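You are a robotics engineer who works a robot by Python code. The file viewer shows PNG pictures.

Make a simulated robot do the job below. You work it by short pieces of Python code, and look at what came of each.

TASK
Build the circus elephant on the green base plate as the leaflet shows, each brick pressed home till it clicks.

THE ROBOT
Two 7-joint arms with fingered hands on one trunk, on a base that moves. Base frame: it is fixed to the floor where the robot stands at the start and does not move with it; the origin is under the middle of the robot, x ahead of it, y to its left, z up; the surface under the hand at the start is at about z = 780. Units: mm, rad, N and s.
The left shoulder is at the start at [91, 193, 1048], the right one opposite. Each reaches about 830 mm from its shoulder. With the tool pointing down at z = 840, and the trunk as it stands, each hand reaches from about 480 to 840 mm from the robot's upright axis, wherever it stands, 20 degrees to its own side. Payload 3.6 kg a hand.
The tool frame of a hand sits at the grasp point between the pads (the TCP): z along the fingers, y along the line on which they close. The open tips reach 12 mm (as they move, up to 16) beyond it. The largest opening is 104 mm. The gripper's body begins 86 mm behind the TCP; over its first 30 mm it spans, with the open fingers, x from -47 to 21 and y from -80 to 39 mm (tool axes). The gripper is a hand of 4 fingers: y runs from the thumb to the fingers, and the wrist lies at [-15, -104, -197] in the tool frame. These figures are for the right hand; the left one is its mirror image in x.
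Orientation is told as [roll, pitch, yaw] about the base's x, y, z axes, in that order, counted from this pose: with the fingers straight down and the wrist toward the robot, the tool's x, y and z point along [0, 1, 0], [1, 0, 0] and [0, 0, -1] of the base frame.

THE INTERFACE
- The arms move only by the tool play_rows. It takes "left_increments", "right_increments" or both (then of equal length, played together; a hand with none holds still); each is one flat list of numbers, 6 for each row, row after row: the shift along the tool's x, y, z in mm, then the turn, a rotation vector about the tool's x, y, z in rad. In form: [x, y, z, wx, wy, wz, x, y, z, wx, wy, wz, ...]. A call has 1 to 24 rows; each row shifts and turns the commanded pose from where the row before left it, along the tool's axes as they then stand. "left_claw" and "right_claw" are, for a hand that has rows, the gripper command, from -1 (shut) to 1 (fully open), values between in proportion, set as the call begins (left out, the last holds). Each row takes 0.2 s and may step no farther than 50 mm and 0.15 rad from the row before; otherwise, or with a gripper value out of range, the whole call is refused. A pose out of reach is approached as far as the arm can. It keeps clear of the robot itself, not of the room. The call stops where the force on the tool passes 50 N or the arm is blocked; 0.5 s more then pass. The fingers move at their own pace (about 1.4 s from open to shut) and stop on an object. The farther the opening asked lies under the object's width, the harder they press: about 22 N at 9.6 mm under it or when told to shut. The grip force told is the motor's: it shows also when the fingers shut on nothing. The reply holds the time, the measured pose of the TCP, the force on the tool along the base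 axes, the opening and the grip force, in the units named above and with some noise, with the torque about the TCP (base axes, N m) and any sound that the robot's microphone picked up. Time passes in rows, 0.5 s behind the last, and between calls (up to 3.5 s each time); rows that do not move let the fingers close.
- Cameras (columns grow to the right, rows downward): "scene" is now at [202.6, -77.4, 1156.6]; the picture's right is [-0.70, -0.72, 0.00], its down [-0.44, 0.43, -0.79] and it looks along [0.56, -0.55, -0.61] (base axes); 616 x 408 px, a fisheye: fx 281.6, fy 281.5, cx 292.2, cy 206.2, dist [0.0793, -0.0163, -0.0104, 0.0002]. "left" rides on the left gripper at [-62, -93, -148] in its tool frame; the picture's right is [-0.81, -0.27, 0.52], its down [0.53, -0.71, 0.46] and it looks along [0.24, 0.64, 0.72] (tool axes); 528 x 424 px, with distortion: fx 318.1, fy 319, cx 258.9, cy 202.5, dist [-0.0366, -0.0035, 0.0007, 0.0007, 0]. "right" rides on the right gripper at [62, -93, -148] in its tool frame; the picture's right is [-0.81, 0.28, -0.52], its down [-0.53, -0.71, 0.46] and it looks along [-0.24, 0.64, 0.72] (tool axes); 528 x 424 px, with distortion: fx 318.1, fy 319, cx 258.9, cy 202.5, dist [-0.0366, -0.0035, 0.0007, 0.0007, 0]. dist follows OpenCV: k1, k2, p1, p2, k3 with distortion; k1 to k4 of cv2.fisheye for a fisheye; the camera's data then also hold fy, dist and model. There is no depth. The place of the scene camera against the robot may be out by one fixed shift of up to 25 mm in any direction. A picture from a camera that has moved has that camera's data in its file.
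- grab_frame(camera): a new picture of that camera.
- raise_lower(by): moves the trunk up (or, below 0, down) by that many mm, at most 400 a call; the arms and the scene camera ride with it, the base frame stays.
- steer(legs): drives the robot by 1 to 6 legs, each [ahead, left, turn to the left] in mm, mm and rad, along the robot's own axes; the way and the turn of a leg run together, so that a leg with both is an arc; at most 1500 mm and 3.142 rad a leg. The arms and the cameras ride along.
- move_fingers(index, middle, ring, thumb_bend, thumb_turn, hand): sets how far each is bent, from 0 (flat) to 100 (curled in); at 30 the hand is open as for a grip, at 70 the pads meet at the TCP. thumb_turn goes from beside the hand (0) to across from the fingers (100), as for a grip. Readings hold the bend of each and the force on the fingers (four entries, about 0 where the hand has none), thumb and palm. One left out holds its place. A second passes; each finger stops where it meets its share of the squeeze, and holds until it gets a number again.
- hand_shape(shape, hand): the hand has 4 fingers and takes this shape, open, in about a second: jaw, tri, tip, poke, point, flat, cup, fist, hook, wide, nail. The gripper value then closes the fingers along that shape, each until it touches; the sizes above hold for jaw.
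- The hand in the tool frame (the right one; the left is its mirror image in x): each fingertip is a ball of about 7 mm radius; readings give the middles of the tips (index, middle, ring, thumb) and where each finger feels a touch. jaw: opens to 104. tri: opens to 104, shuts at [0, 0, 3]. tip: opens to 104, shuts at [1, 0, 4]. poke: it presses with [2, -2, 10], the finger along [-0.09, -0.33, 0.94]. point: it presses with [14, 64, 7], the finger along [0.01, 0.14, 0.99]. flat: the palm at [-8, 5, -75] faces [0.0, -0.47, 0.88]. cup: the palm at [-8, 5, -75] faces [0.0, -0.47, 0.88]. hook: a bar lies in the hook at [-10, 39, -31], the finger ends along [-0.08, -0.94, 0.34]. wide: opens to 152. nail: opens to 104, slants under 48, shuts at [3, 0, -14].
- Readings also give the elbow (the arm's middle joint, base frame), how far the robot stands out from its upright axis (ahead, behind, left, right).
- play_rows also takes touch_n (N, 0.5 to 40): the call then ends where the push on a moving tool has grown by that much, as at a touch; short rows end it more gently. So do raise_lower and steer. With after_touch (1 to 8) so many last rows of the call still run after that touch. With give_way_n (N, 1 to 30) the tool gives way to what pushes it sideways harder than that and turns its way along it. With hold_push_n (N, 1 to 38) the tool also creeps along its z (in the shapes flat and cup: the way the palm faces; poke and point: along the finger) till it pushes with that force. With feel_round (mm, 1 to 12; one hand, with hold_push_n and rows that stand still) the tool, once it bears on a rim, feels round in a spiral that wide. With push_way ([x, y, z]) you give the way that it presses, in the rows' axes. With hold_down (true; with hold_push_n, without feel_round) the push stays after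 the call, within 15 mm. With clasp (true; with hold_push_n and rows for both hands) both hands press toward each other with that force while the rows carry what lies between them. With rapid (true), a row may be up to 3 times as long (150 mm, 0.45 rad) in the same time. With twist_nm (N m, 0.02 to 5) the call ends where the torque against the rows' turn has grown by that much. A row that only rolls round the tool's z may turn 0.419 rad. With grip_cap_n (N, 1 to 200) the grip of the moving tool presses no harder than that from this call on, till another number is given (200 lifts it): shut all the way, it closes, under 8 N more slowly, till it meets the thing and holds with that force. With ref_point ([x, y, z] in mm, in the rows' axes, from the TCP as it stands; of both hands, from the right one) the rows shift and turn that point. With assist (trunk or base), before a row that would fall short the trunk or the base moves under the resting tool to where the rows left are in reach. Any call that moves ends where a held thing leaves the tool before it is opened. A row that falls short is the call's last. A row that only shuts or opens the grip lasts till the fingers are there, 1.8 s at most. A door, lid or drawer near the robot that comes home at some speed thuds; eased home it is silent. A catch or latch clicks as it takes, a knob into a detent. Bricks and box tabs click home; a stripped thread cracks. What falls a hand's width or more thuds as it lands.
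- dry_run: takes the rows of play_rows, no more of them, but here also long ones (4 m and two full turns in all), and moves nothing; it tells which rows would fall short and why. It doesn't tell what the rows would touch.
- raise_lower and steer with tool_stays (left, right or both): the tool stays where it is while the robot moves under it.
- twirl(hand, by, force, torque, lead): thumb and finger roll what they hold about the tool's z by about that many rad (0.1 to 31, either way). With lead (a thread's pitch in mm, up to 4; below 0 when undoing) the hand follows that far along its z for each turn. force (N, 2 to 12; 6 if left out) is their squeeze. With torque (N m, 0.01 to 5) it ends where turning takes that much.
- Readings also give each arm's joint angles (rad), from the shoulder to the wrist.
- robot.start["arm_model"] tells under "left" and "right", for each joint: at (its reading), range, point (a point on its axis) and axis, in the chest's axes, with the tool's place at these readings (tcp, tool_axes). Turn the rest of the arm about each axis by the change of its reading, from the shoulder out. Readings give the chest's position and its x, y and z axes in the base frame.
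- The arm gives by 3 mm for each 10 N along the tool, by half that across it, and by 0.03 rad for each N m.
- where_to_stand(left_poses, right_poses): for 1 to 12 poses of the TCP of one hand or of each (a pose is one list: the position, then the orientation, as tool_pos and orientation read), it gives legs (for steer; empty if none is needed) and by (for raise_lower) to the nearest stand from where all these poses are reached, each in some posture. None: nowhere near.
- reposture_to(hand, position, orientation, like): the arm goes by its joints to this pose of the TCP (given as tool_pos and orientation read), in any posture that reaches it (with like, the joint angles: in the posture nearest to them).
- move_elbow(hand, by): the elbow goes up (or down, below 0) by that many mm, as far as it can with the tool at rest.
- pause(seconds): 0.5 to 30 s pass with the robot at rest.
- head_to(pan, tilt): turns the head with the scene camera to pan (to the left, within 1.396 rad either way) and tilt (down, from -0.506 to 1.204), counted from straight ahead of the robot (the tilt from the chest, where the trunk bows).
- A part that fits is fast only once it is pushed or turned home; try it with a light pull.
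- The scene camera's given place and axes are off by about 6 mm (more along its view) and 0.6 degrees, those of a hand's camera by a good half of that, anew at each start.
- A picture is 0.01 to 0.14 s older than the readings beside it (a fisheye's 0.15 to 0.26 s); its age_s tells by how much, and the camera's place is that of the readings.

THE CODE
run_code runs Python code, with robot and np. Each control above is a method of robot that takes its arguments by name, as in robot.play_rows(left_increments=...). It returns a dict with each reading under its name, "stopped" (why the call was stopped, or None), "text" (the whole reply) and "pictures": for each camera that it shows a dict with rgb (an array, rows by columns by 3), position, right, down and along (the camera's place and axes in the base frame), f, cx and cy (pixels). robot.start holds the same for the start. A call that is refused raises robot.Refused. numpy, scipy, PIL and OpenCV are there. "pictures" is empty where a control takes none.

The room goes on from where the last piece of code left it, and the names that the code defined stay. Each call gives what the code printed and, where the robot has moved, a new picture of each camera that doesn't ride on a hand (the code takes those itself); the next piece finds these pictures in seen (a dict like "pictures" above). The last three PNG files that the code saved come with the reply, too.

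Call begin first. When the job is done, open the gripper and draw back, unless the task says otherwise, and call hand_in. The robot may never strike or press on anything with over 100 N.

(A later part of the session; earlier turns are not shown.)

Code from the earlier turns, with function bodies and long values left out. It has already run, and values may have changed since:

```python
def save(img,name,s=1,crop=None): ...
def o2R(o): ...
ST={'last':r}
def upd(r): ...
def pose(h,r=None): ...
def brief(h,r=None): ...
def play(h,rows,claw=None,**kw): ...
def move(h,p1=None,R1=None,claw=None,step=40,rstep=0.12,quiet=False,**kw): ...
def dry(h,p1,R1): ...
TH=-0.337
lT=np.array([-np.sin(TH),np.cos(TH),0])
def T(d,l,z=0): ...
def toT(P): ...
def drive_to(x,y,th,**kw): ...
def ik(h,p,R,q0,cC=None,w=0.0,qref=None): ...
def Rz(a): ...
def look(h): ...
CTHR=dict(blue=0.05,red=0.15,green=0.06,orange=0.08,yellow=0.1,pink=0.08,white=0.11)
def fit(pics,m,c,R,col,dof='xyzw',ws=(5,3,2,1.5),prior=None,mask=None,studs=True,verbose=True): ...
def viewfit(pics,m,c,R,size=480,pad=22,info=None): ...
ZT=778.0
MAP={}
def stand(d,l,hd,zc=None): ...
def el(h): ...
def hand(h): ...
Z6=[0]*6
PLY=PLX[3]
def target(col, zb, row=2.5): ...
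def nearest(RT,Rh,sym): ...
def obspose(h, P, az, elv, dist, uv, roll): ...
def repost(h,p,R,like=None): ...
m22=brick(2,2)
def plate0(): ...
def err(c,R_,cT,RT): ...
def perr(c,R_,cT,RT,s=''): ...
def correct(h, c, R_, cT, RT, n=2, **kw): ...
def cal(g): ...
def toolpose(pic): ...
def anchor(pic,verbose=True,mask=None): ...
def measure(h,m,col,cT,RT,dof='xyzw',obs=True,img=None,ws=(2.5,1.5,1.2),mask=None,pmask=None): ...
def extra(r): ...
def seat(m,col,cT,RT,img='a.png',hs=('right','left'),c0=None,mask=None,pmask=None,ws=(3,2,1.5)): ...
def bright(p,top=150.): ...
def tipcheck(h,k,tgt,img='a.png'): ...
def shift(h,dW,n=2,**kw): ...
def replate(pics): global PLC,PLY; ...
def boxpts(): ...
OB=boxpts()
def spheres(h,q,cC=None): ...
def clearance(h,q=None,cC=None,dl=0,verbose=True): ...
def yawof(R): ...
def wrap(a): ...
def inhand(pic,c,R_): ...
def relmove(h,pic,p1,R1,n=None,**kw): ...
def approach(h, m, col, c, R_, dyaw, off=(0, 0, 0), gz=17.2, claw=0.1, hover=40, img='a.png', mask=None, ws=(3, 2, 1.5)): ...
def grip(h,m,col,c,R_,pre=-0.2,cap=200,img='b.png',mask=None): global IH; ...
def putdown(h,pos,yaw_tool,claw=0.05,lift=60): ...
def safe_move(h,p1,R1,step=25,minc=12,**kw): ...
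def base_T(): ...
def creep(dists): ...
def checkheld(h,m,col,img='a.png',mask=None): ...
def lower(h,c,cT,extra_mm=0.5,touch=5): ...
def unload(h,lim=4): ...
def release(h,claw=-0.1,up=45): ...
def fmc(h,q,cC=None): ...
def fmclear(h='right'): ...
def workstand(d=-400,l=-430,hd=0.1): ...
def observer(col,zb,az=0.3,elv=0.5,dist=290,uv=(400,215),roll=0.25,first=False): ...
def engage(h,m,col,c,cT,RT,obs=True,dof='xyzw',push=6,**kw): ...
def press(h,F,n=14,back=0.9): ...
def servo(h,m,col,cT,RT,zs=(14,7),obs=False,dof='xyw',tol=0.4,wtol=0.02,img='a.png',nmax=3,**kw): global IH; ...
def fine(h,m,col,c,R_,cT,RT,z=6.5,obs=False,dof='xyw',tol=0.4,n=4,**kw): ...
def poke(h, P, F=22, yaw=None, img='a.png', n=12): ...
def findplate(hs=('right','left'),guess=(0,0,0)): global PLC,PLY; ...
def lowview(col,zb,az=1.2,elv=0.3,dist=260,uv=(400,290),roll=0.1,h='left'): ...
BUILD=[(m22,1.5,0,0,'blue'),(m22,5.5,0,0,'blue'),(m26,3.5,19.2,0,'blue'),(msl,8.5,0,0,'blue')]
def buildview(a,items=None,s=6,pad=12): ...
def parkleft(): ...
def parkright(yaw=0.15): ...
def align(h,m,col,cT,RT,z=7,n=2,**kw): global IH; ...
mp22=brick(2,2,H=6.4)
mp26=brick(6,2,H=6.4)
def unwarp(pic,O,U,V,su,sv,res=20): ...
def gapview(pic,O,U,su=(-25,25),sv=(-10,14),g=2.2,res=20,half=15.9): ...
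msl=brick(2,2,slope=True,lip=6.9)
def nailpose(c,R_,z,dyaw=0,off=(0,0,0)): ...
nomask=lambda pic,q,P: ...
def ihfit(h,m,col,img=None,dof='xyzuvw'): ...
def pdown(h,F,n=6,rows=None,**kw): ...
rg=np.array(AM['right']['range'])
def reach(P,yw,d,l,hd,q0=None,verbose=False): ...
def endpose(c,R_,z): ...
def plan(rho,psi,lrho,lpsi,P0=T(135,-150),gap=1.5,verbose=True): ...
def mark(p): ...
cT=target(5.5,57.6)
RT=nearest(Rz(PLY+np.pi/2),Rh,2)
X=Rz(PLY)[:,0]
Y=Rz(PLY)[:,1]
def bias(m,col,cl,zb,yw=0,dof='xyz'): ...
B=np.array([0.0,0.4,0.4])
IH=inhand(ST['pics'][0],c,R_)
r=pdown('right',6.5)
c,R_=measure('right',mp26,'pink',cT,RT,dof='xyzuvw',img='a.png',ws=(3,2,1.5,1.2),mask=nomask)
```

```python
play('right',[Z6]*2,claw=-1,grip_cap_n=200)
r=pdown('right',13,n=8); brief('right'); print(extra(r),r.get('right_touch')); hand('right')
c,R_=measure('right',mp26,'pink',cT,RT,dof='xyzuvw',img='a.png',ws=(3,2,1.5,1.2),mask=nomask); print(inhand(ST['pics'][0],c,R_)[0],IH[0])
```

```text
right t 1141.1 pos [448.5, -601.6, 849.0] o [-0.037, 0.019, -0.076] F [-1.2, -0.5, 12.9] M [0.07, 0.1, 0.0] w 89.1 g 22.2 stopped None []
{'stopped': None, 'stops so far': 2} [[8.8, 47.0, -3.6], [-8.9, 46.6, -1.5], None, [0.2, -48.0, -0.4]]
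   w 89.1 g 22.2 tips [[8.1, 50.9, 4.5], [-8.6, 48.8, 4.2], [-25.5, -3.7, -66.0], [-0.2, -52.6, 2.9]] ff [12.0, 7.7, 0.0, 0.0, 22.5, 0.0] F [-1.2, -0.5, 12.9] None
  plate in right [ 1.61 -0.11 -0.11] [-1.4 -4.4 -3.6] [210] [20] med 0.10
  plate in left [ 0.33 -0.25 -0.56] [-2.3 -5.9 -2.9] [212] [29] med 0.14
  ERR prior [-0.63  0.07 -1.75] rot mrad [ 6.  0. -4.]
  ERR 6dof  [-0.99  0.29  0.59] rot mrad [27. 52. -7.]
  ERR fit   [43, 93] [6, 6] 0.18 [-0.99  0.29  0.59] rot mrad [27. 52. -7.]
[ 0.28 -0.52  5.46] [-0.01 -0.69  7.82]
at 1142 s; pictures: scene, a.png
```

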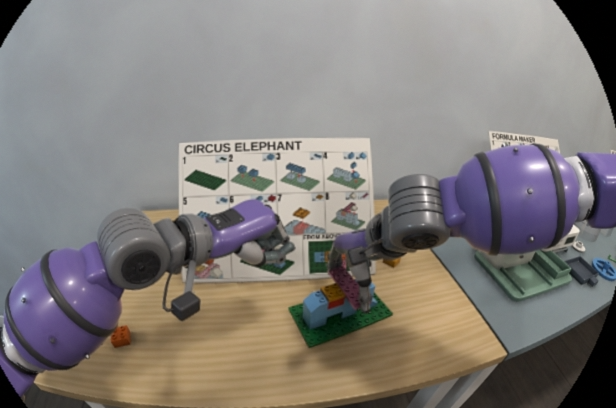

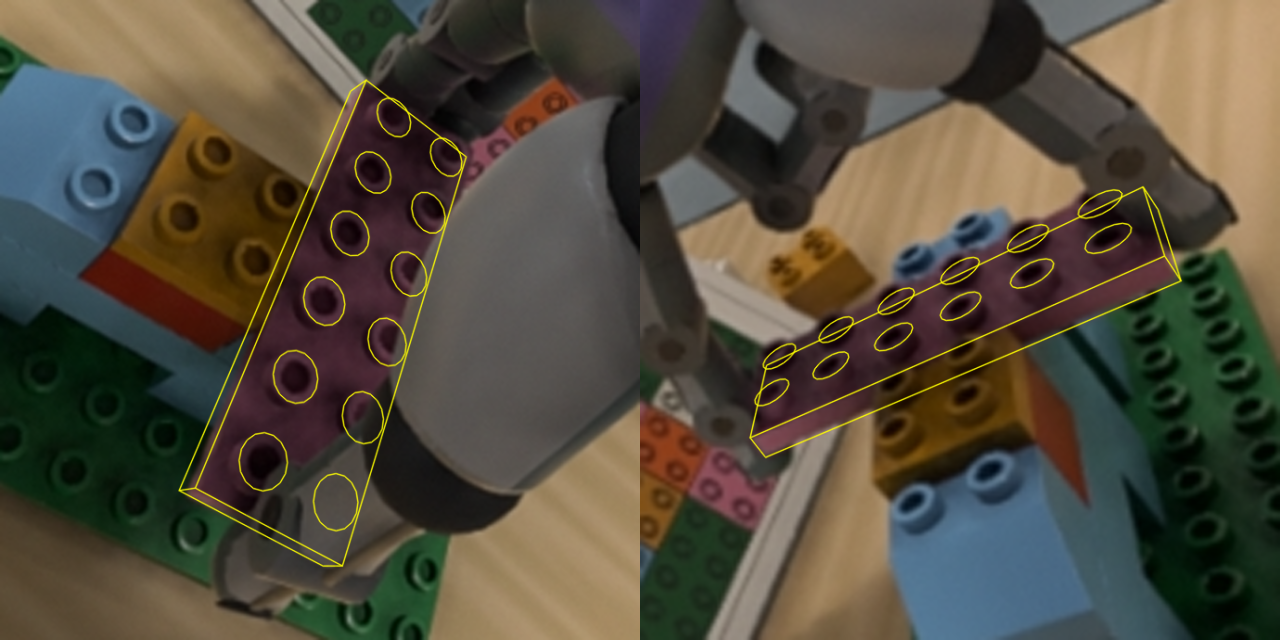

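```python
release('right',claw=1.0,up=45)
c,R_=seat(mp26,'pink',cT,RT,c0=cT+[0,0,2],img=None); replate(ST['pics'])
save(viewfit([bright(p) for p in ST['pics']],mp26,c,R_,size=640,pad=20),'a.png')
```

```text
unload [-0.9, -0.2, 6.2] None
    unload [-0.3, 1.0, 6.2] None
    unload [1.5, 0.0, 2.7] None
   w 94.6 g 0.1 tips [[9.2, 59.5, 2.4], [-9.3, 59.7, 4.4], [-25.6, -7.2, -55.7], [0.2, -60.1, 1.4]] ff [0.1, 0.0, 0.1, 0.0, 0.1, 0.0] F [-0.1, 0.1, 0.6] None
{'stopped': None, 'stops so far': 2}
  plate in right [ 0.83  0.64 -0.56] [-0.3 -0.7 -3.9] [184] [19] med 0.09
  plate in left [0.58 0.25 0.06] [ 1.  -4.6 -2.7] [208] [22] med 0.13
  ERR seat [135, 132] [12, 12] 0.19 [-0.09  0.13  2.4 ] rot mrad [ 38. -66.   4.]
plate now [ 447.12 -594.94  788.72] [ 173.33 -554.83  788.72] -1.6386 moved [ 6.92 15.57  0.  ]
at 1154 s; pictures: scene, a.png
```

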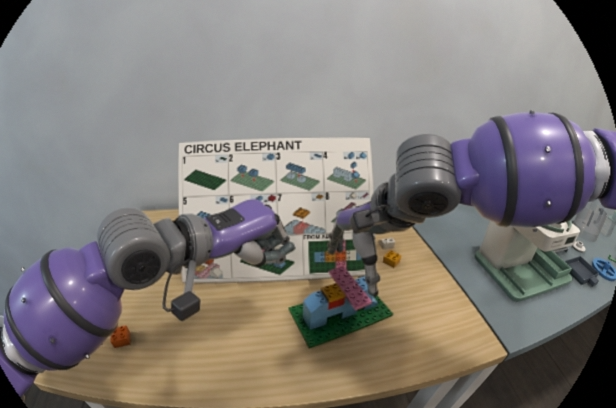

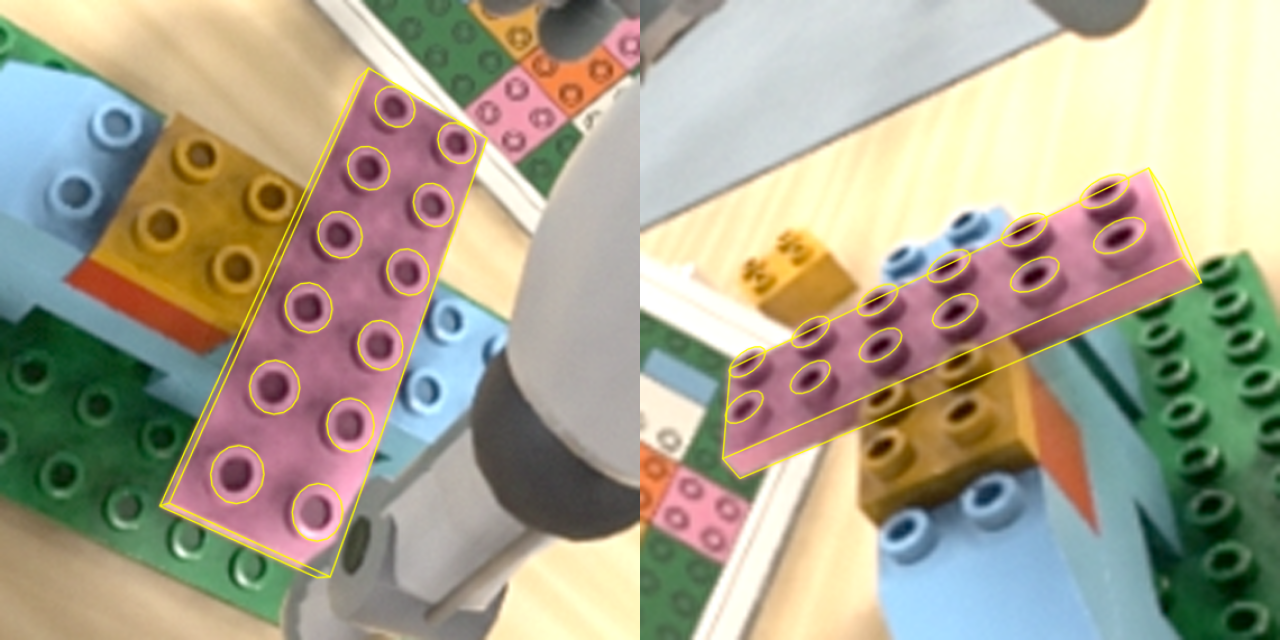

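```python
cT=target(5.5,57.6); RT=nearest(Rz(PLY+np.pi/2),R_,2); X=Rz(PLY)[:,0]; Y=Rz(PLY)[:,1]
r=poke('right',cT+[0,0,8.8]+0.3*X+1.0*Y,F=22,n=12)
```

```text
tip-P [-0.07  0.63 17.68] [2.1, 0.7, 3.0]
right t 1162.5 pos [448.3, -605.5, 866.6] o [0.002, 0.005, -0.062] F [0.2, 0.3, 0.9] M [-0.02, -0.02, -0.01] w 0.1 g 0.1 stopped stopped in row 6 (right hand): the force on the tool changed by as much as was asked; the commanded pose now lies on the row's line, as far along as the tool got []
  tip-P at touch [ 0.11  1.12 13.09] None
right t 1165.8 pos [450.2, -604.4, 860.0] o [0.0, -0.009, -0.062] F [-2.2, -2.7, 21.9] M [0.07, -0.05, -0.04] w 0.1 g 0.0 stopped None [('heard', 'click')]
{'stopped': None, 'heard': 'click', 'stops so far': 2} [0.2, -2.8, 17.7] [[5.0, 1.5, 10.3], None, None, None] [3.5, -1.9, 1.3]
at 1166 s; pictures: scene, a.png
```

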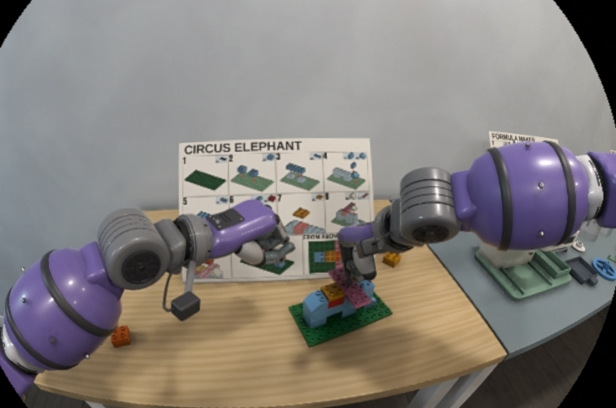

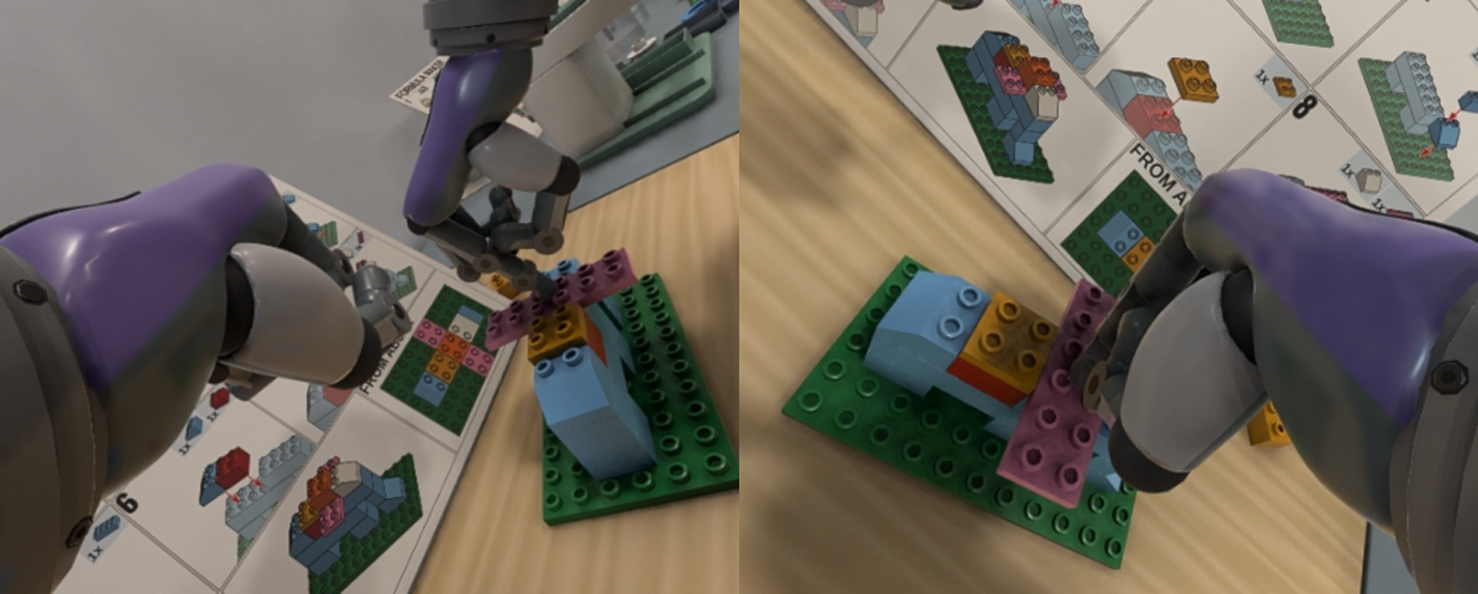

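```python
unload('right'); shift('right',[0,0,50],n=5)
upd(robot.hand_shape(shape='tri',hand='right'))
c,R_=seat(mp26,'pink',cT,RT,c0=cT+[0,0,0.5],img=None); replate(ST['pics'])
save(viewfit([bright(p) for p in ST['pics']],mp26,cT,RT,size=640,pad=20),'a.png')
BUILD.append((mp26,5.5,57.6,np.pi/2,'pink'))
print(CTHR)
```

```text
unload [-3.2, -0.3, 13.7] None
    unload [-3.5, 1.0, 8.4] None
    unload [-1.1, 1.4, 6.8] None
    unload [-0.8, -0.1, 4.2] None
    unload [0.0, -0.7, 2.0] None
  plate in right [ 5.04 -1.19 -0.22] [1.7 1.4 8.5] [209] [20] med 0.10
  plate in left [ 4.53 -1.6  -0.43] [ 1.  -5.8 10.4] [221] [27] med 0.15
  ERR seat [172, 121] [12, 11] 0.20 [-0.22  0.1   0.39] rot mrad [-2. 15.  0.]
plate now [ 451.88 -596.35  788.72] [ 178.29 -554.59  788.72] -1.6291 moved [11.68 14.17  0.  ]
{'blue': -0.07, 'red': 0.15, 'green': 0.06, 'orange': 0.08, 'yellow': 0.1, 'pink': 0.08, 'white': 0.11}
at 1172 s; pictures: scene, a.png
```

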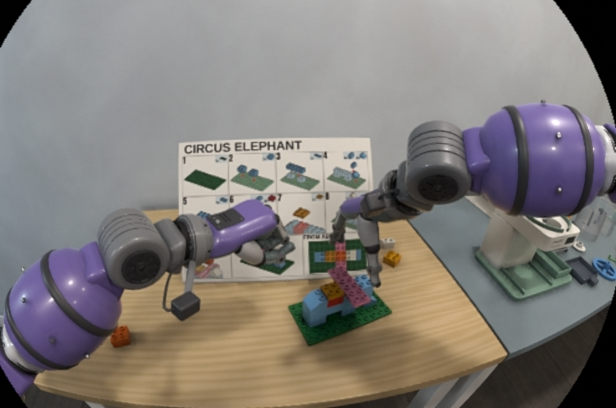

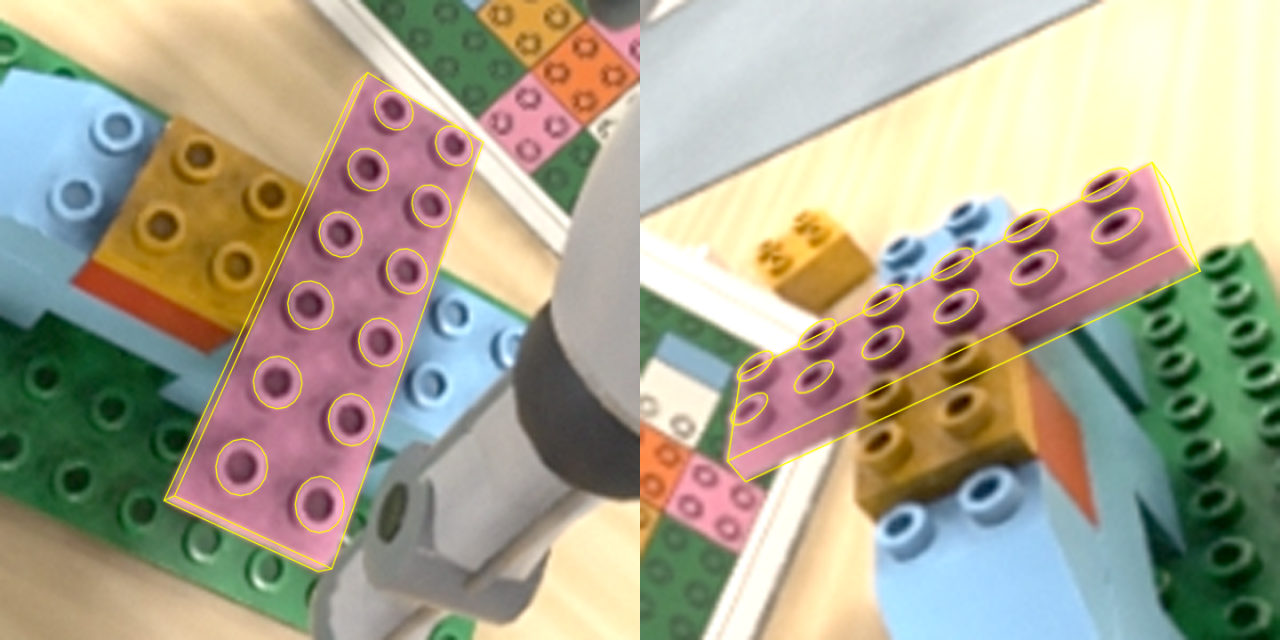

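```python
print(toT(MAP['white'][0]),MAP['white'][1]-TH, 'OB l-range',OB[:,1].min(),OB[:,1].max(),OB.shape)
print(ST['last'].get('stands out'),[k for k in ST['last'] if 'stand' in k or 'out' in k])
def reach2(P,Rw,d,l,hd):
    cC=stand(d,l,TH+hd); best=None
    for q in [[-0.443,1.93,0.845,1.751,2.211,-0.834,-0.89],[-0.27,2.3,0.71,2.0,1.2,-0.75,1.18],[-0.6,2.3,0.7,1.5,2.3,-0.6,-1.0]]:
        q,e=ik('right',P,Rw,np.array(q),cC,w=0.5,qref=rg.mean(1))
        if e<1.5:
            mg=np.minimum(q-rg[:,0],rg[:,1]-q).min(); sp=spheres('right',q,cC)
            a=min((round(float(np.linalg.norm(OB-c_,axis=1).min()-r_)),n_) for n_,c_,r_ in sp)
            if best is None or mg>best[0]: best=(round(float(mg),2),a,fmc('right',q,cC),q.round(2).tolist())
    return best
for d,l,hd in [(-380,-560,0.1),(-350,-600,0.3),(-330,-700,0.5),(-300,-750,0.6),(-330,-800,0.7)]:
    print(d,l,hd)
    print('   poke',reach2(T(373,-698,ZT+16),o2R([0.35,0,TH+0.3]),d,l,hd))
    for l2,yw in [(-725,1.635),(-770,1.635),(-770,1.2),(-770,0.8)]: print('   grip',l2,yw,reach2(T(373,l2,ZT+16),o2R([0,0,TH+yw]),d,l,hd))
```

```text
[ 375.87 -724.64  778.  ] 0.06464534896152702 OB l-range -672.0 -238.0 (2020, 3)
[640.0, 287.0, 407.0, 503.0] ['stands out']
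-380 -560 0.1
   poke None
   grip -725 1.635 None
   grip -770 1.635 None
   grip -770 1.2 None
   grip -770 0.8 None
-350 -600 0.3
   poke (0.37, (31, 'thumb'), (32, 'fore0.4'), [-0.78, 2.2, 0.98, 1.27, 2.08, -0.48, 0.18])
   grip -725 1.635 None
   grip -770 1.635 None
   grip -770 1.2 (0.18, (69, 'knuckle'), (6, 'fore0.4'), [-0.98, 2.27, 1.29, 0.79, 2.39, -1.06, -1.23])
   grip -770 0.8 (0.35, (76, 'palm2'), (12, 'fore0.4'), [-0.8, 2.15, 1.04, 1.15, 2.21, -0.69, -0.64])
-330 -700 0.5
   poke (0.45, (31, 'thumb'), (28, 'fore0.4'), [-0.47, 2.12, 0.56, 1.56, 1.66, -0.3, 0.82])
   grip -725 1.635 (0.25, (29, 'palm2'), (21, 'fore0.4'), [-0.9, 2.21, 1.17, 0.94, 2.48, -1.12, -1.4])
   grip -770 1.635 (0.27, (56, 'knuckle'), (-2, 'fore0.4'), [-0.88, 2.14, 1.13, 0.92, 2.51, -1.17, -1.49])
   grip -770 1.2 (0.45, (69, 'knuckle'), (0, 'fore0.3'), [-0.7, 2.0, 0.94, 1.27, 2.35, -0.77, -0.96])
   grip -770 0.8 (0.58, (76, 'palm2'), (10, 'fore0.4'), [-0.47, 1.98, 0.66, 1.5, 1.94, -0.5, -0.19])
-300 -750 0.6
   poke (0.51, (31, 'thumb'), (23, 'fore0.4'), [-0.33, 2.05, 0.43, 1.75, 1.16, -0.35, 1.37])
   grip -725 1.635 (0.41, (29, 'palm2'), (12, 'fore0.4'), [-0.74, 2.05, 0.99, 1.25, 2.45, -0.93, -1.26])
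   grip -770 1.635 (0.38, (56, 'knuckle'), (-1, 'fore0.3'), [-0.68, 1.97, 0.91, 1.25, 2.48, -0.98, -1.34])
   grip -770 1.2 (0.66, (69, 'knuckle'), (-1, 'fore0.3'), [-0.45, 1.88, 0.68, 1.52, 2.2, -0.64, -0.73])
   grip -770 0.8 (0.65, (76, 'palm2'), (10, 'fore0.3'), [-0.19, 1.92, 0.37, 1.71, 1.64, -0.45, 0.19])
-330 -800 0.7
   poke (0.5, (31, 'thumb'), (23, 'fore0.4'), [-0.36, 2.07, 0.43, 1.63, 1.27, -0.33, 1.33])
   grip -725 1.635 (0.34, (29, 'palm2'), (11, 'fore0.4'), [-0.81, 2.07, 1.06, 1.09, 2.46, -0.98, -1.26])
   grip -770 1.635 (0.36, (56, 'knuckle'), (-4, 'fore0.4'), [-0.74, 1.99, 0.96, 1.11, 2.51, -1.0, -1.34])
   grip -770 1.2 (0.64, (69, 'knuckle'), (-2, 'fore0.3'), [-0.5, 1.89, 0.73, 1.41, 2.23, -0.65, -0.72])
   grip -770 0.8 (0.64, (76, 'palm2'), (9, 'fore0.3'), [-0.24, 1.92, 0.41, 1.61, 1.68, -0.46, 0.19])
at 1172 s; pictures: none, as the robot has not moved
```

```python
parkleft(); parkright(yaw=0.2)
P=T(-350,-600); drive_to(P[0],P[1],TH+0.3); upd(robot.head_to(pan=-0.55,tilt=0.55)); print(toT(np.r_[ST['last']['robot x, y, heading'][:2],0]))
upd(robot.hand_shape(shape='poke',hand='right'))
Rk=o2R([0.25,0,TH+0.3])
r=move('right',T(240,-740,925),Rk,step=25); el('right'); clearance('right'); fmclear()
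g=look('right'); save(g['rgb'],'a.png',2)
```

```text
tcp [  11.59 -201.82  997.4 ] elbow [-369.65   77.   1100.2 ] wrist [-121.17  -69.42 1120.8 ] q [1.412, 1.745, -0.606, 2.412, 1.969, -0.468, -0.283]
   tcp [ 110.1  -587.65  922.4 ] elbow [-143.39 -873.02 1145.  ] wrist [  14.23 -631.2  1117.45] q [-0.202, 1.998, 0.937, 2.25, 1.312, -1.025, 0.974]
[-59.9, -463.7, -0.036] None
[-348.6  -598.53    0.  ]
right t 1183.6 pos [449.0, -791.5, 926.9] o [0.255, 0.001, -0.037] F [-0.3, -0.5, 0.1] M [-0.03, 0.05, 0.0] w 0.1 g 0.1 stopped None []
   tcp [ 240.1  -739.72  926.9 ] elbow [  -53.99 -1026.28  1092.4 ] wrist [ 158.73 -830.85 1114.15] q [-0.162, 1.728, 0.892, 1.981, 1.553, -0.956, 0.672]
   leaflet [(85, 'idx'), (89, 'mid'), (99, 'knuckle')] wall [(334, 'knuckle'), (350, 'mid'), (350, 'palm2')]
   formula maker (84, 'fore0.4')
at 1184 s; pictures: scene, a.png
```

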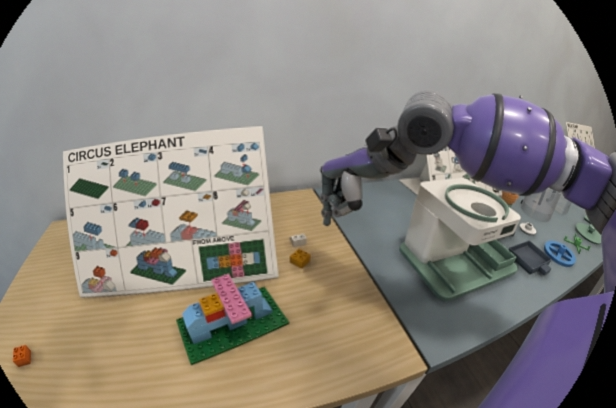

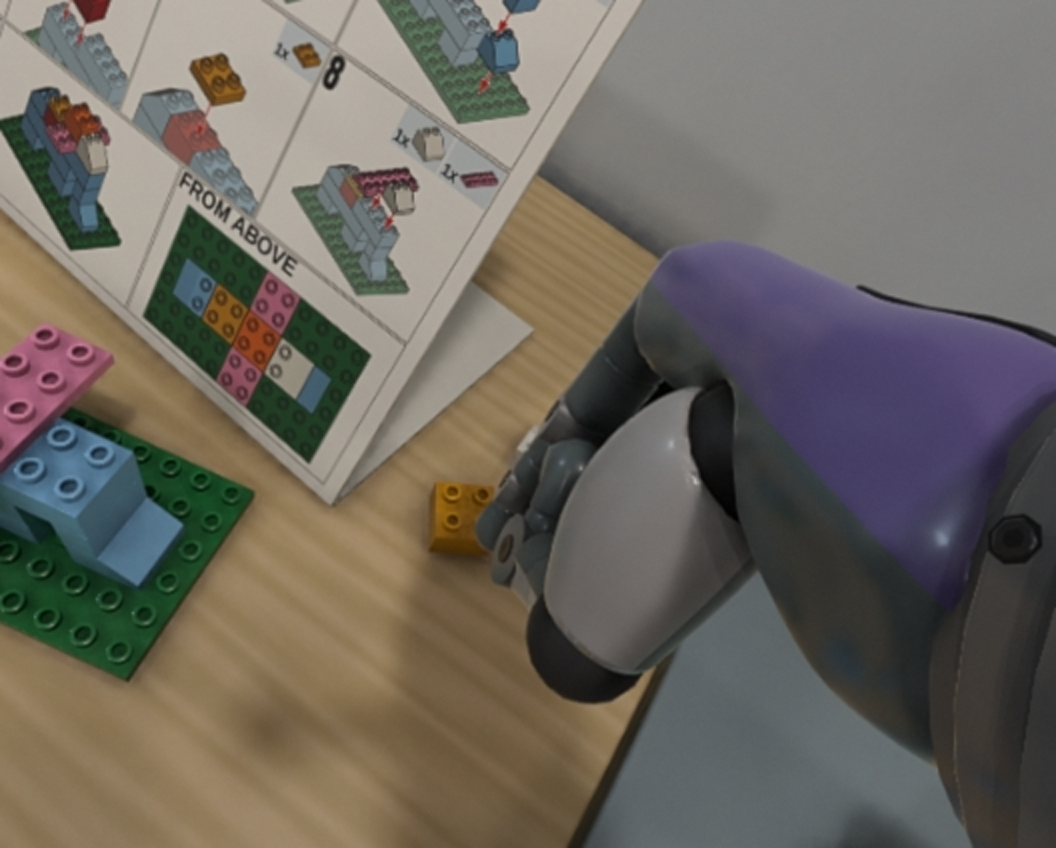

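```python
r=move('right',T(350,-770,890),o2R([0.15,0,TH+0.3]),step=20); el('right'); clearance('right'); fmclear()
g=look('right'); save(g['rgb'],'a.png',2)
c,y=MAP['white']; R_=Rz(y)
c,R_,info=fit([g],msl,c,R_,'white',dof='xyw',ws=(6,4,3,2,1.5)); print(toT(c),yawof(R_)-TH)
cy,yy=MAP['y22']; cy,Ry,info=fit([g],m22,cy,Rz(yy),'yellow',dof='xyw',ws=(6,4,3,2,1.5)); print(toT(cy),yawof(Ry)-TH)
save(viewfit([g],msl,c,R_,size=500,pad=20),'b.png')
```

```text
right t 1185.9 pos [543.4, -854.4, 889.5] o [0.146, 0.001, -0.034] F [-0.1, -0.3, 0.4] M [0.01, 0.02, 0.0] w 0.1 g 0.0 stopped None []
   tcp [ 349.99 -767.87  889.5 ] elbow [   7.1  -973.51 1118.5 ] wrist [ 262.1  -840.59 1081.42] q [-0.419, 1.998, 0.906, 1.506, 1.723, -0.766, 0.363]
   leaflet [(72, 'idx'), (78, 'knuckle'), (82, 'palm2')] wall [(226, 'knuckle'), (241, 'mid'), (243, 'palm2')]
   formula maker (73, 'fore0.4')
fit [ 580.69 -822.05  778.  ] rpy [0.0, 0.0, -0.272] [105] [2] med 0.09 sd [0.07 0.09 0.13]
[ 374.48 -725.01  778.  ] 0.06477437196911306
fit [ 521.   -786.95  778.  ] rpy [0.0, 0.0, 0.323] [88] [4] med 0.14 sd [0.06 0.07 0.11]
[ 306.55 -711.62  778.  ] 0.6598347733236811
at 1186 s; pictures: scene, a.png, b.png
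```

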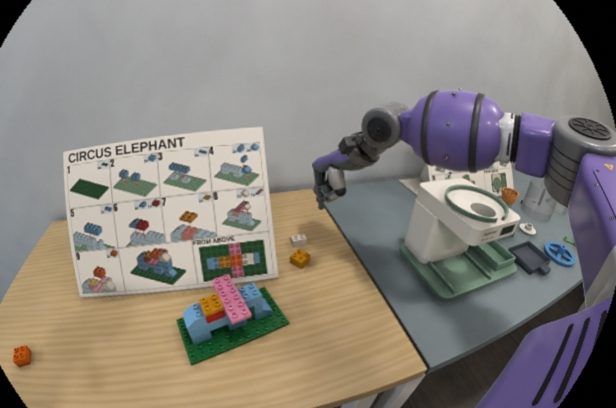

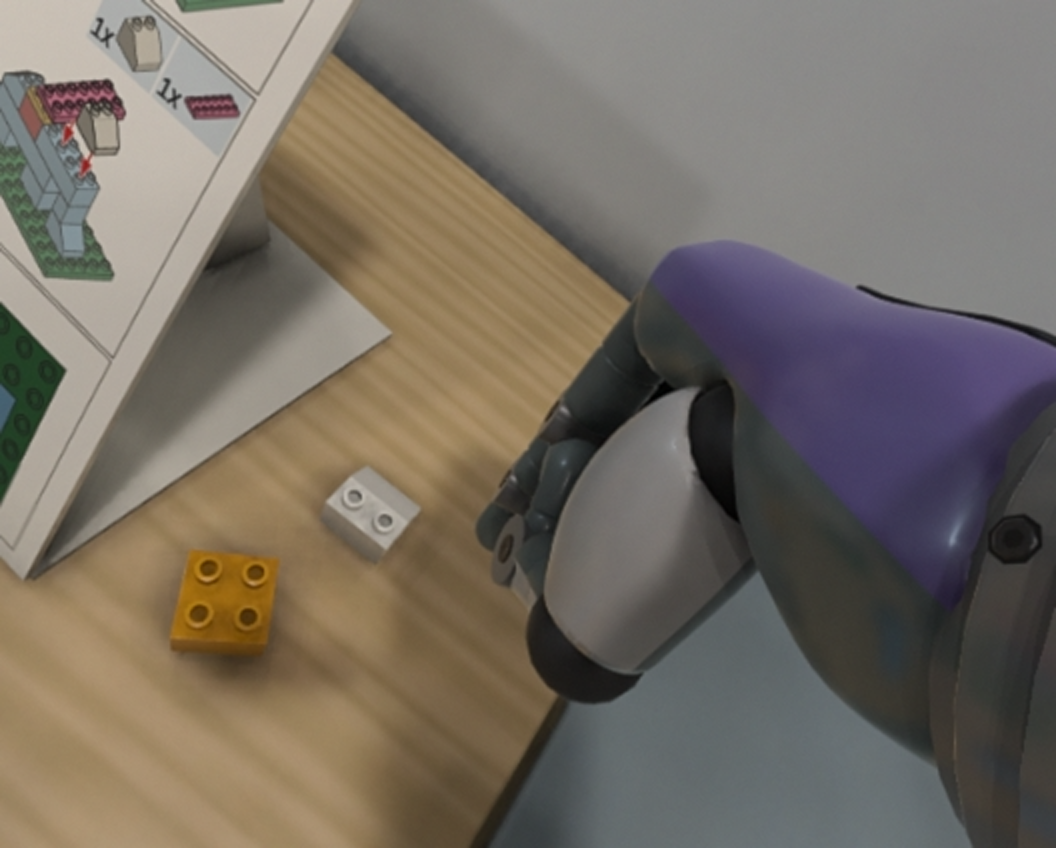

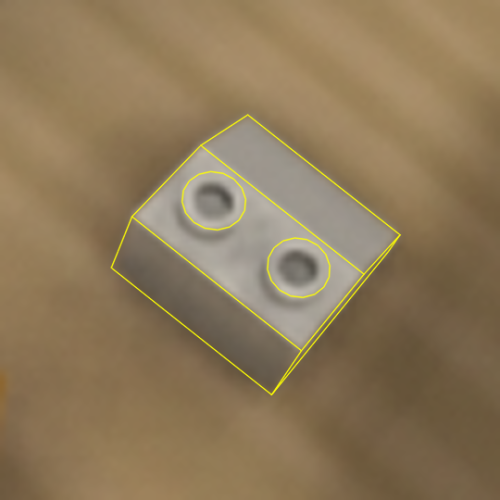

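```python
cW,RW=c.copy(),R_.copy(); cy0=cy.copy()
Rk=o2R([0.2,0,TH+0.3]); tipR=np.array([1.9,1.0,3.0])
tp=cW+RW@np.array([8,15.9+7+5,0])+[0,0,12.7]
r=move('right',tp+[0,0,45]-20*lT-Rk@tipR,Rk,step=15,touch_n=3); el('right'); clearance('right'); fmclear()
r=move('right',tp+[0,0,28]-Rk@tipR,Rk,step=10,touch_n=3); clearance('right'); fmclear()
g=look('right'); save(g['rgb'],'a.png',2)
p_,Rt=pose('right'); print(RW.T@(p_+Rt@np.array(ST['last']['right_fingertips'][0])-cW))
```

```text
right t 1189.8 pos [587.1, -819.6, 837.0] o [0.197, 0.0, -0.037] F [0.0, 0.4, 0.5] M [-0.02, 0.01, 0.01] w 0.1 g 0.0 stopped None []
   tcp [ 379.72 -720.57  837.  ] elbow [  45.95 -926.52 1107.4 ] wrist [ 296.71 -801.79 1027.92] q [-0.621, 2.171, 0.932, 1.339, 1.831, -0.607, 0.347]
   leaflet [(44, 'thumb'), (44, 'palm2'), (53, 'tht')] wall [(194, 'knuckle'), (209, 'mid'), (211, 'palm2')]
   formula maker (61, 'fore0.4')
right t 1191.3 pos [593.2, -800.5, 822.4] o [0.206, 0.004, -0.042] F [-0.4, 1.1, -0.3] M [0.04, 0.0, 0.0] w 0.1 g 0.0 stopped None []
   leaflet [(25, 'thumb'), (32, 'palm2'), (36, 'palm1')] wall [(194, 'knuckle'), (209, 'mid'), (211, 'palm2')]
   formula maker (65, 'fore0.4')
[ 5.18 26.9  41.64]
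at 1192 s; pictures: scene, a.png
```

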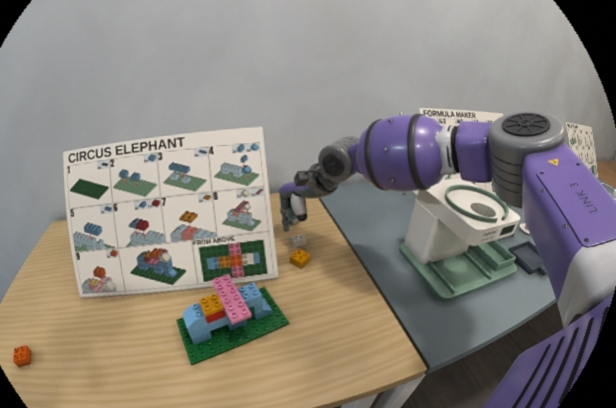

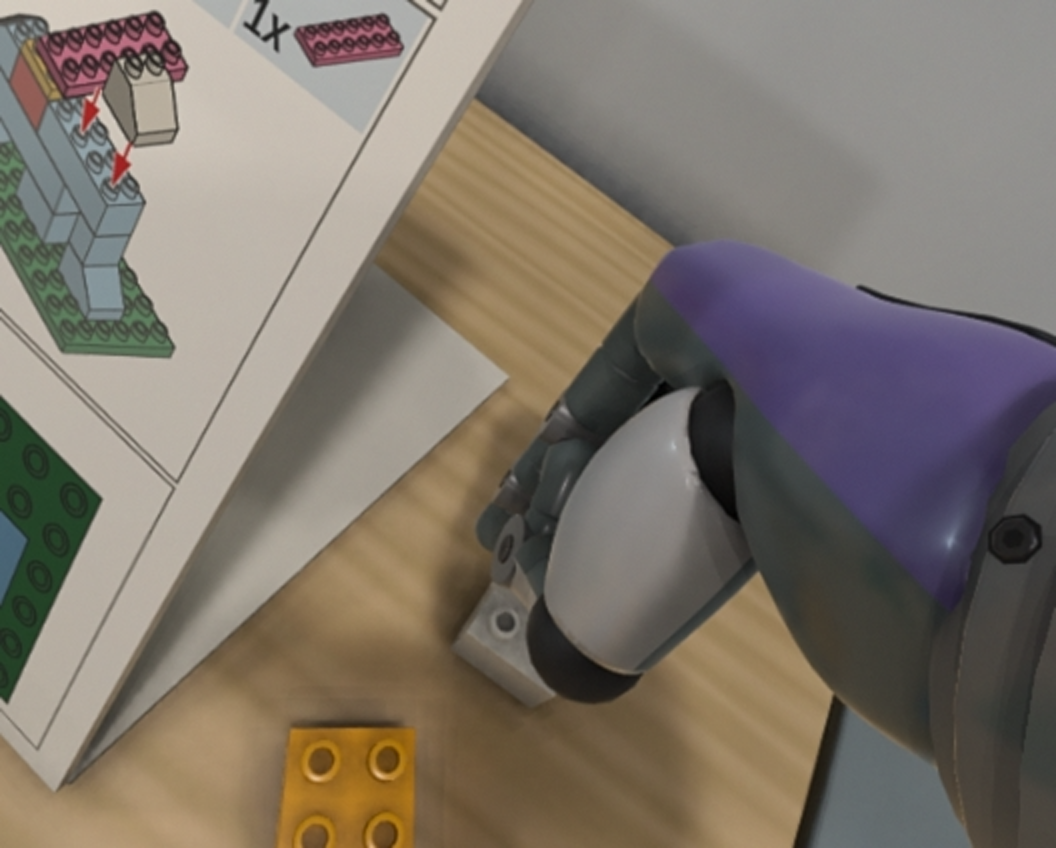

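```python
p_,Rt=pose('right'); tw=p_+Rt@np.array(ST['last']['right_fingertips'][0])
r=shift('right',tp-tw,n=6,touch_n=2); brief('right'); clearance('right')
assert not r['stopped']
r=shift('right',RW@np.array([0,-16,0]),n=8,touch_n=3); brief('right')
r=shift('right',RW@np.array([-3,-10,0]),n=6,touch_n=3); brief('right')
shift('right',RW@np.array([3,6,0]),n=2); shift('right',[0,0,40],n=4)
r=move('right',T(360,-790,885),o2R([0.1,0,TH+0.3]),step=20); fmclear()
g=look('right'); save(g['rgb'],'a.png',2)
best=[]
for dy in (-0.3,-0.55,-0.8,-1.05):
  for dl in (-12,-18):
    c,R_,info=fit([g],msl,cW+RW@np.array([-2,dl,0]),RW@Rz(dy),'white',dof='xyw',ws=(8,6,4,3,2,1.5),verbose=False); best.append((info['ne'][0]+8*info['ns'][0],c,R_))
sc,c,R_=max(best,key=lambda b:b[0]); print(sc,toT(c),yawof(R_)-TH)
save(viewfit([g],msl,c,R_,size=500,pad=20),'b.png')
```

```text
right t 1193.4 pos [598.2, -800.2, 794.3] o [0.204, 0.004, -0.042] F [-0.5, 0.7, 0.3] M [0.0, 0.0, -0.01] w 0.1 g 0.1 stopped None []
   leaflet [(28, 'thumb'), (34, 'palm1'), (41, 'idx')] wall [(191, 'knuckle'), (206, 'mid'), (207, 'palm2')]
right t 1195.3 pos [592.5, -815.7, 793.5] o [0.206, 0.004, -0.042] F [0.3, 0.6, -0.3] M [-0.01, 0.01, -0.01] w 0.1 g 0.1 stopped None []
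right t 1197.0 pos [587.5, -824.5, 793.6] o [0.204, 0.004, -0.042] F [-0.2, 0.5, 0.3] M [0.03, 0.01, -0.01] w 0.1 g 0.1 stopped None []
right t 1200.4 pos [547.5, -878.3, 885.6] o [0.104, -0.005, -0.035] F [0.1, -0.6, 0.3] M [0.02, 0.03, -0.01] w 0.1 g 0.1 stopped None []
   formula maker (69, 'fore0.4')
147 [ 369.13 -744.51  778.  ] -0.22918138651912962
at 1201 s; pictures: scene, a.png, b.png
```

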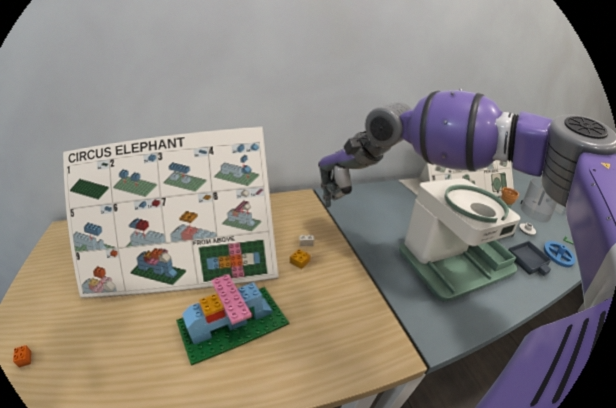

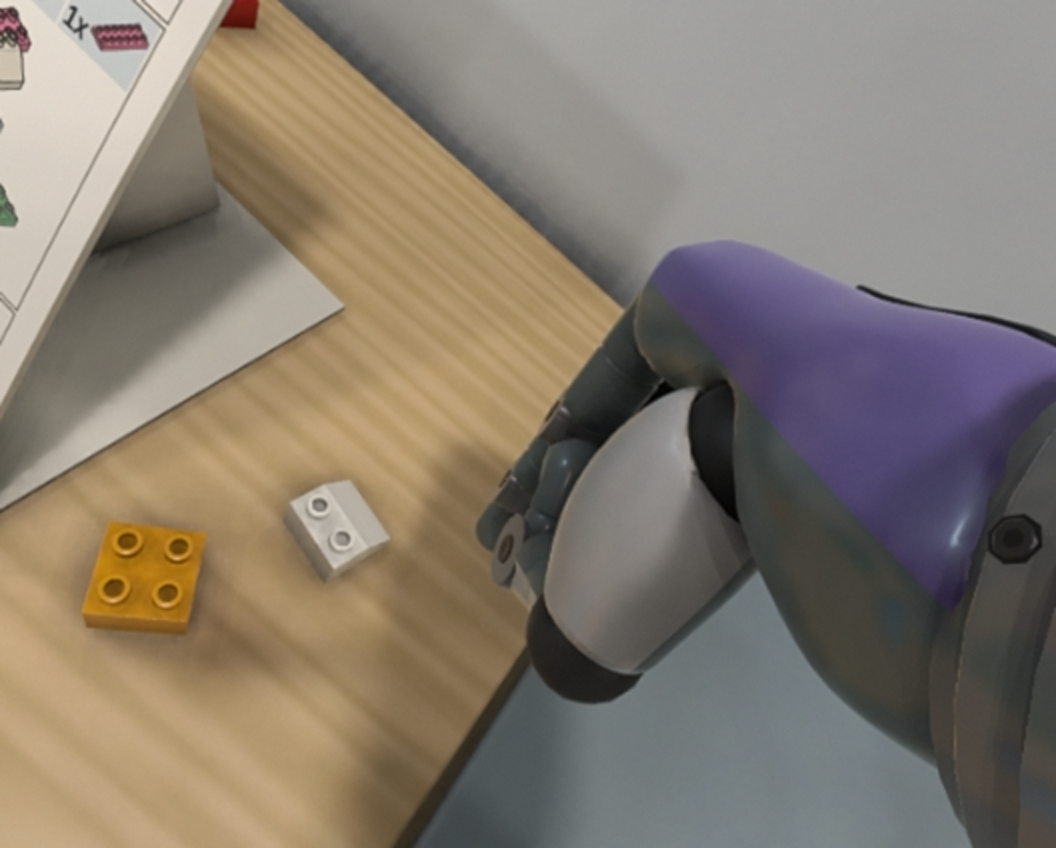

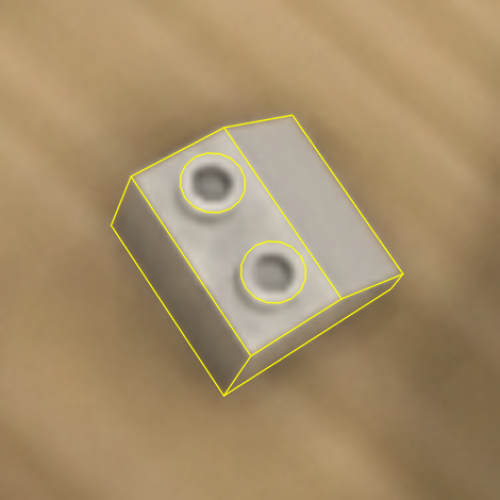

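```python
cW,RW=c.copy(),R_.copy()
tp=cW+RW@np.array([8.5,15.9+7+4,0])+[0,0,12.5]
r=move('right',tp+[0,0,30]-Rk@tipR,Rk,step=15,touch_n=3); clearance('right'); fmclear()
p_,Rt=pose('right'); tw=p_+Rt@np.array(ST['last']['right_fingertips'][0])
r=shift('right',tp-tw,n=6,touch_n=2); brief('right'); assert not r['stopped']
shift('right',RW@np.array([0,-4,0]),n=2,touch_n=3)
r=shift('right',RW@np.array([5,-10,0]),n=7,touch_n=3); r=shift('right',RW@np.array([1,-9,0]),n=6,touch_n=3); brief('right')
shift('right',RW@np.array([4,5,0]),n=2); shift('right',[0,0,40],n=4)
r=move('right',T(360,-795,885),o2R([0.1,0,TH+0.3]),step=20); fmclear()
g=look('right'); save(g['rgb'],'a.png',2)
best=[]
for dy in (-0.3,-0.55,-0.8):
  for dl in (-8,-14):
    c,R_,info=fit([g],msl,cW+RW@np.array([1,dl,0]),RW@Rz(dy),'white',dof='xyw',ws=(8,6,4,3,2,1.5),verbose=False); best.append((info['ne'][0]+8*info['ns'][0],c,R_))
sc,c,R_=max(best,key=lambda b:b[0]); print(sc,toT(c),yawof(R_)-TH)
save(viewfit([g],msl,c,R_,size=500,pad=20),'b.png')
```

```text
right t 1205.0 pos [590.0, -824.7, 822.4] o [0.194, 0.0, -0.035] F [0.1, -0.1, -0.1] M [0.01, 0.0, -0.01] w 0.1 g 0.0 stopped None []
   leaflet [(48, 'thumb'), (52, 'palm2'), (58, 'palm1')] wall [(190, 'knuckle'), (205, 'mid'), (206, 'palm2')]
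   formula maker (52, 'fore0.4')
right t 1206.7 pos [592.1, -822.4, 793.7] o [0.195, 0.0, -0.032] F [-0.4, 0.1, 0.5] M [-0.01, 0.01, 0.01] w 0.1 g 0.0 stopped None []
right t 1210.9 pos [585.0, -845.1, 794.0] o [0.194, -0.001, -0.035] F [-0.6, 0.2, -0.2] M [-0.02, -0.02, -0.04] w 0.1 g 0.1 stopped None []
right t 1214.2 pos [542.7, -883.0, 887.9] o [0.104, -0.005, -0.037] F [-0.1, 0.5, -0.3] M [-0.02, 0.0, 0.01] w 0.1 g 0.1 stopped None []
   formula maker (67, 'fore0.4')
132 [ 365.35 -759.7   778.  ] -0.5762766993241342
at 1215 s; pictures: scene, a.png, b.png
```

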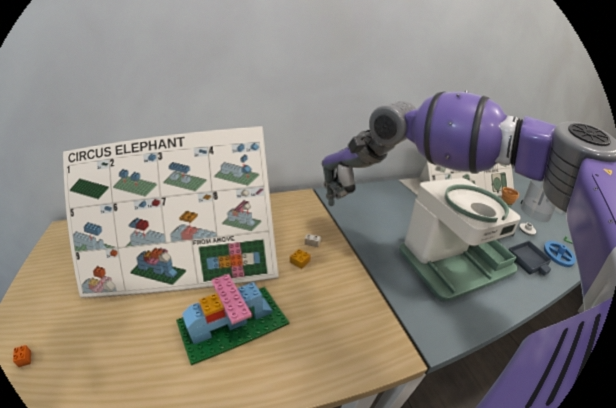

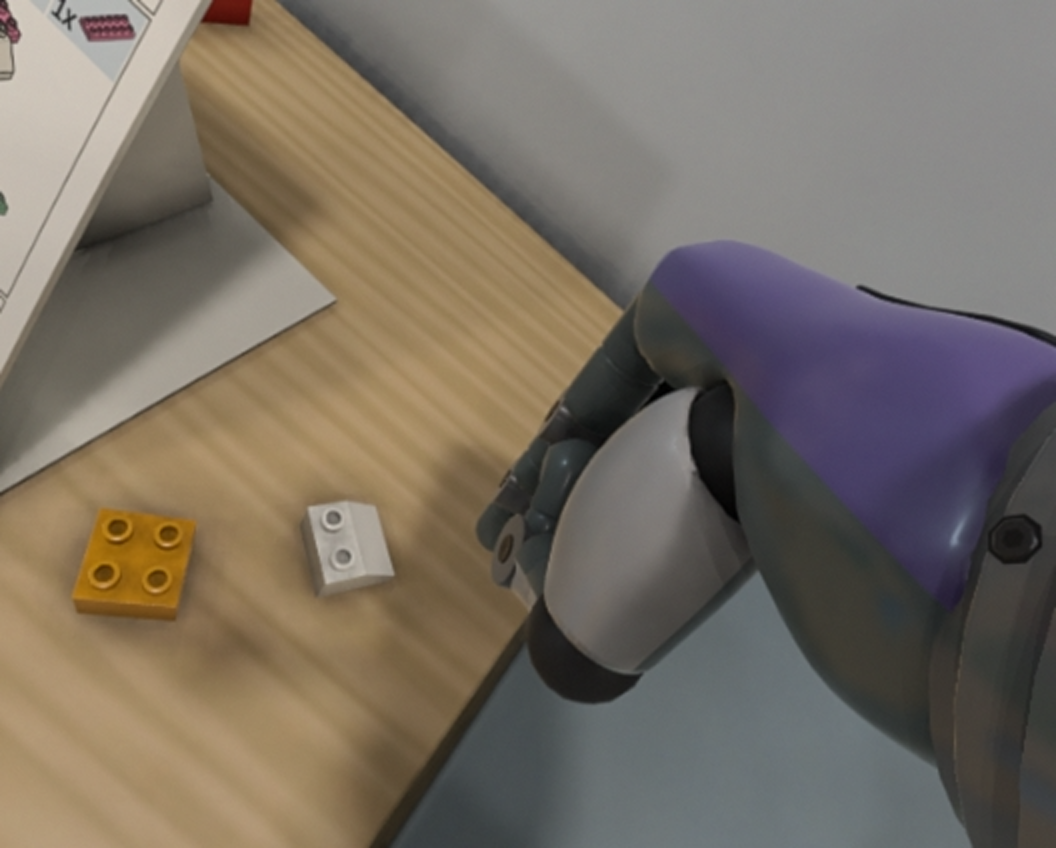

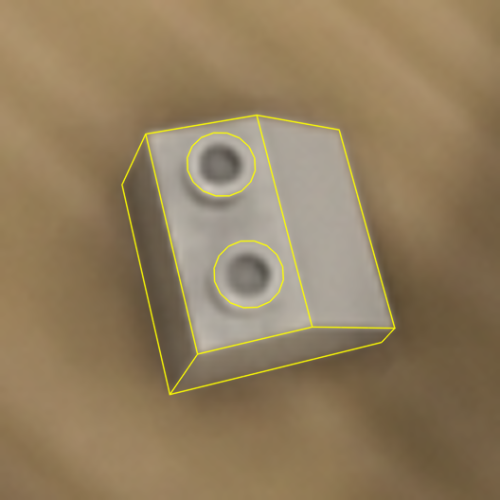

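```python
cW,RW=c.copy(),R_.copy()
upd(robot.hand_shape(shape='tri',hand='right')); play('right',[Z6]*4,claw=0.05,grip_cap_n=200)
def wpose(c,R_,z,rho=0.2):
    Rt=o2R([rho,0,yawof(R_)+np.pi/2]); return c+R_@np.array([-2.2,0,0])+[0,0,z]-Rt@np.array([0,0,3.5]),Rt
_=dry('right',*wpose(cW,RW,13.8))
for d,l,hd in [(-350,-600,0.3),(-335,-660,0.45),(-330,-700,0.5)]: print(reach2(*wpose(cW,RW,13.8),d,l,hd))
```

```text
every row is in reach
right fingertips at the last pose, as now bent (base frame): [[580.0, -823.0, 792.0], [591.0, -837.0, 788.0], [575.0, -884.0, 843.0], [531.0, -872.0, 791.0]]
(0.16, (73, 'knuckle'), (2, 'fore0.4'), [-0.99, 2.27, 1.3, 0.77, 2.43, -1.09, -0.98])
(0.38, (73, 'knuckle'), (-4, 'fore0.4'), [-0.77, 2.03, 1.0, 1.15, 2.47, -0.87, -0.84])
(0.44, (73, 'knuckle'), (-6, 'fore0.4'), [-0.71, 2.0, 0.94, 1.25, 2.42, -0.79, -0.73])
at 1218 s; pictures: scene
```

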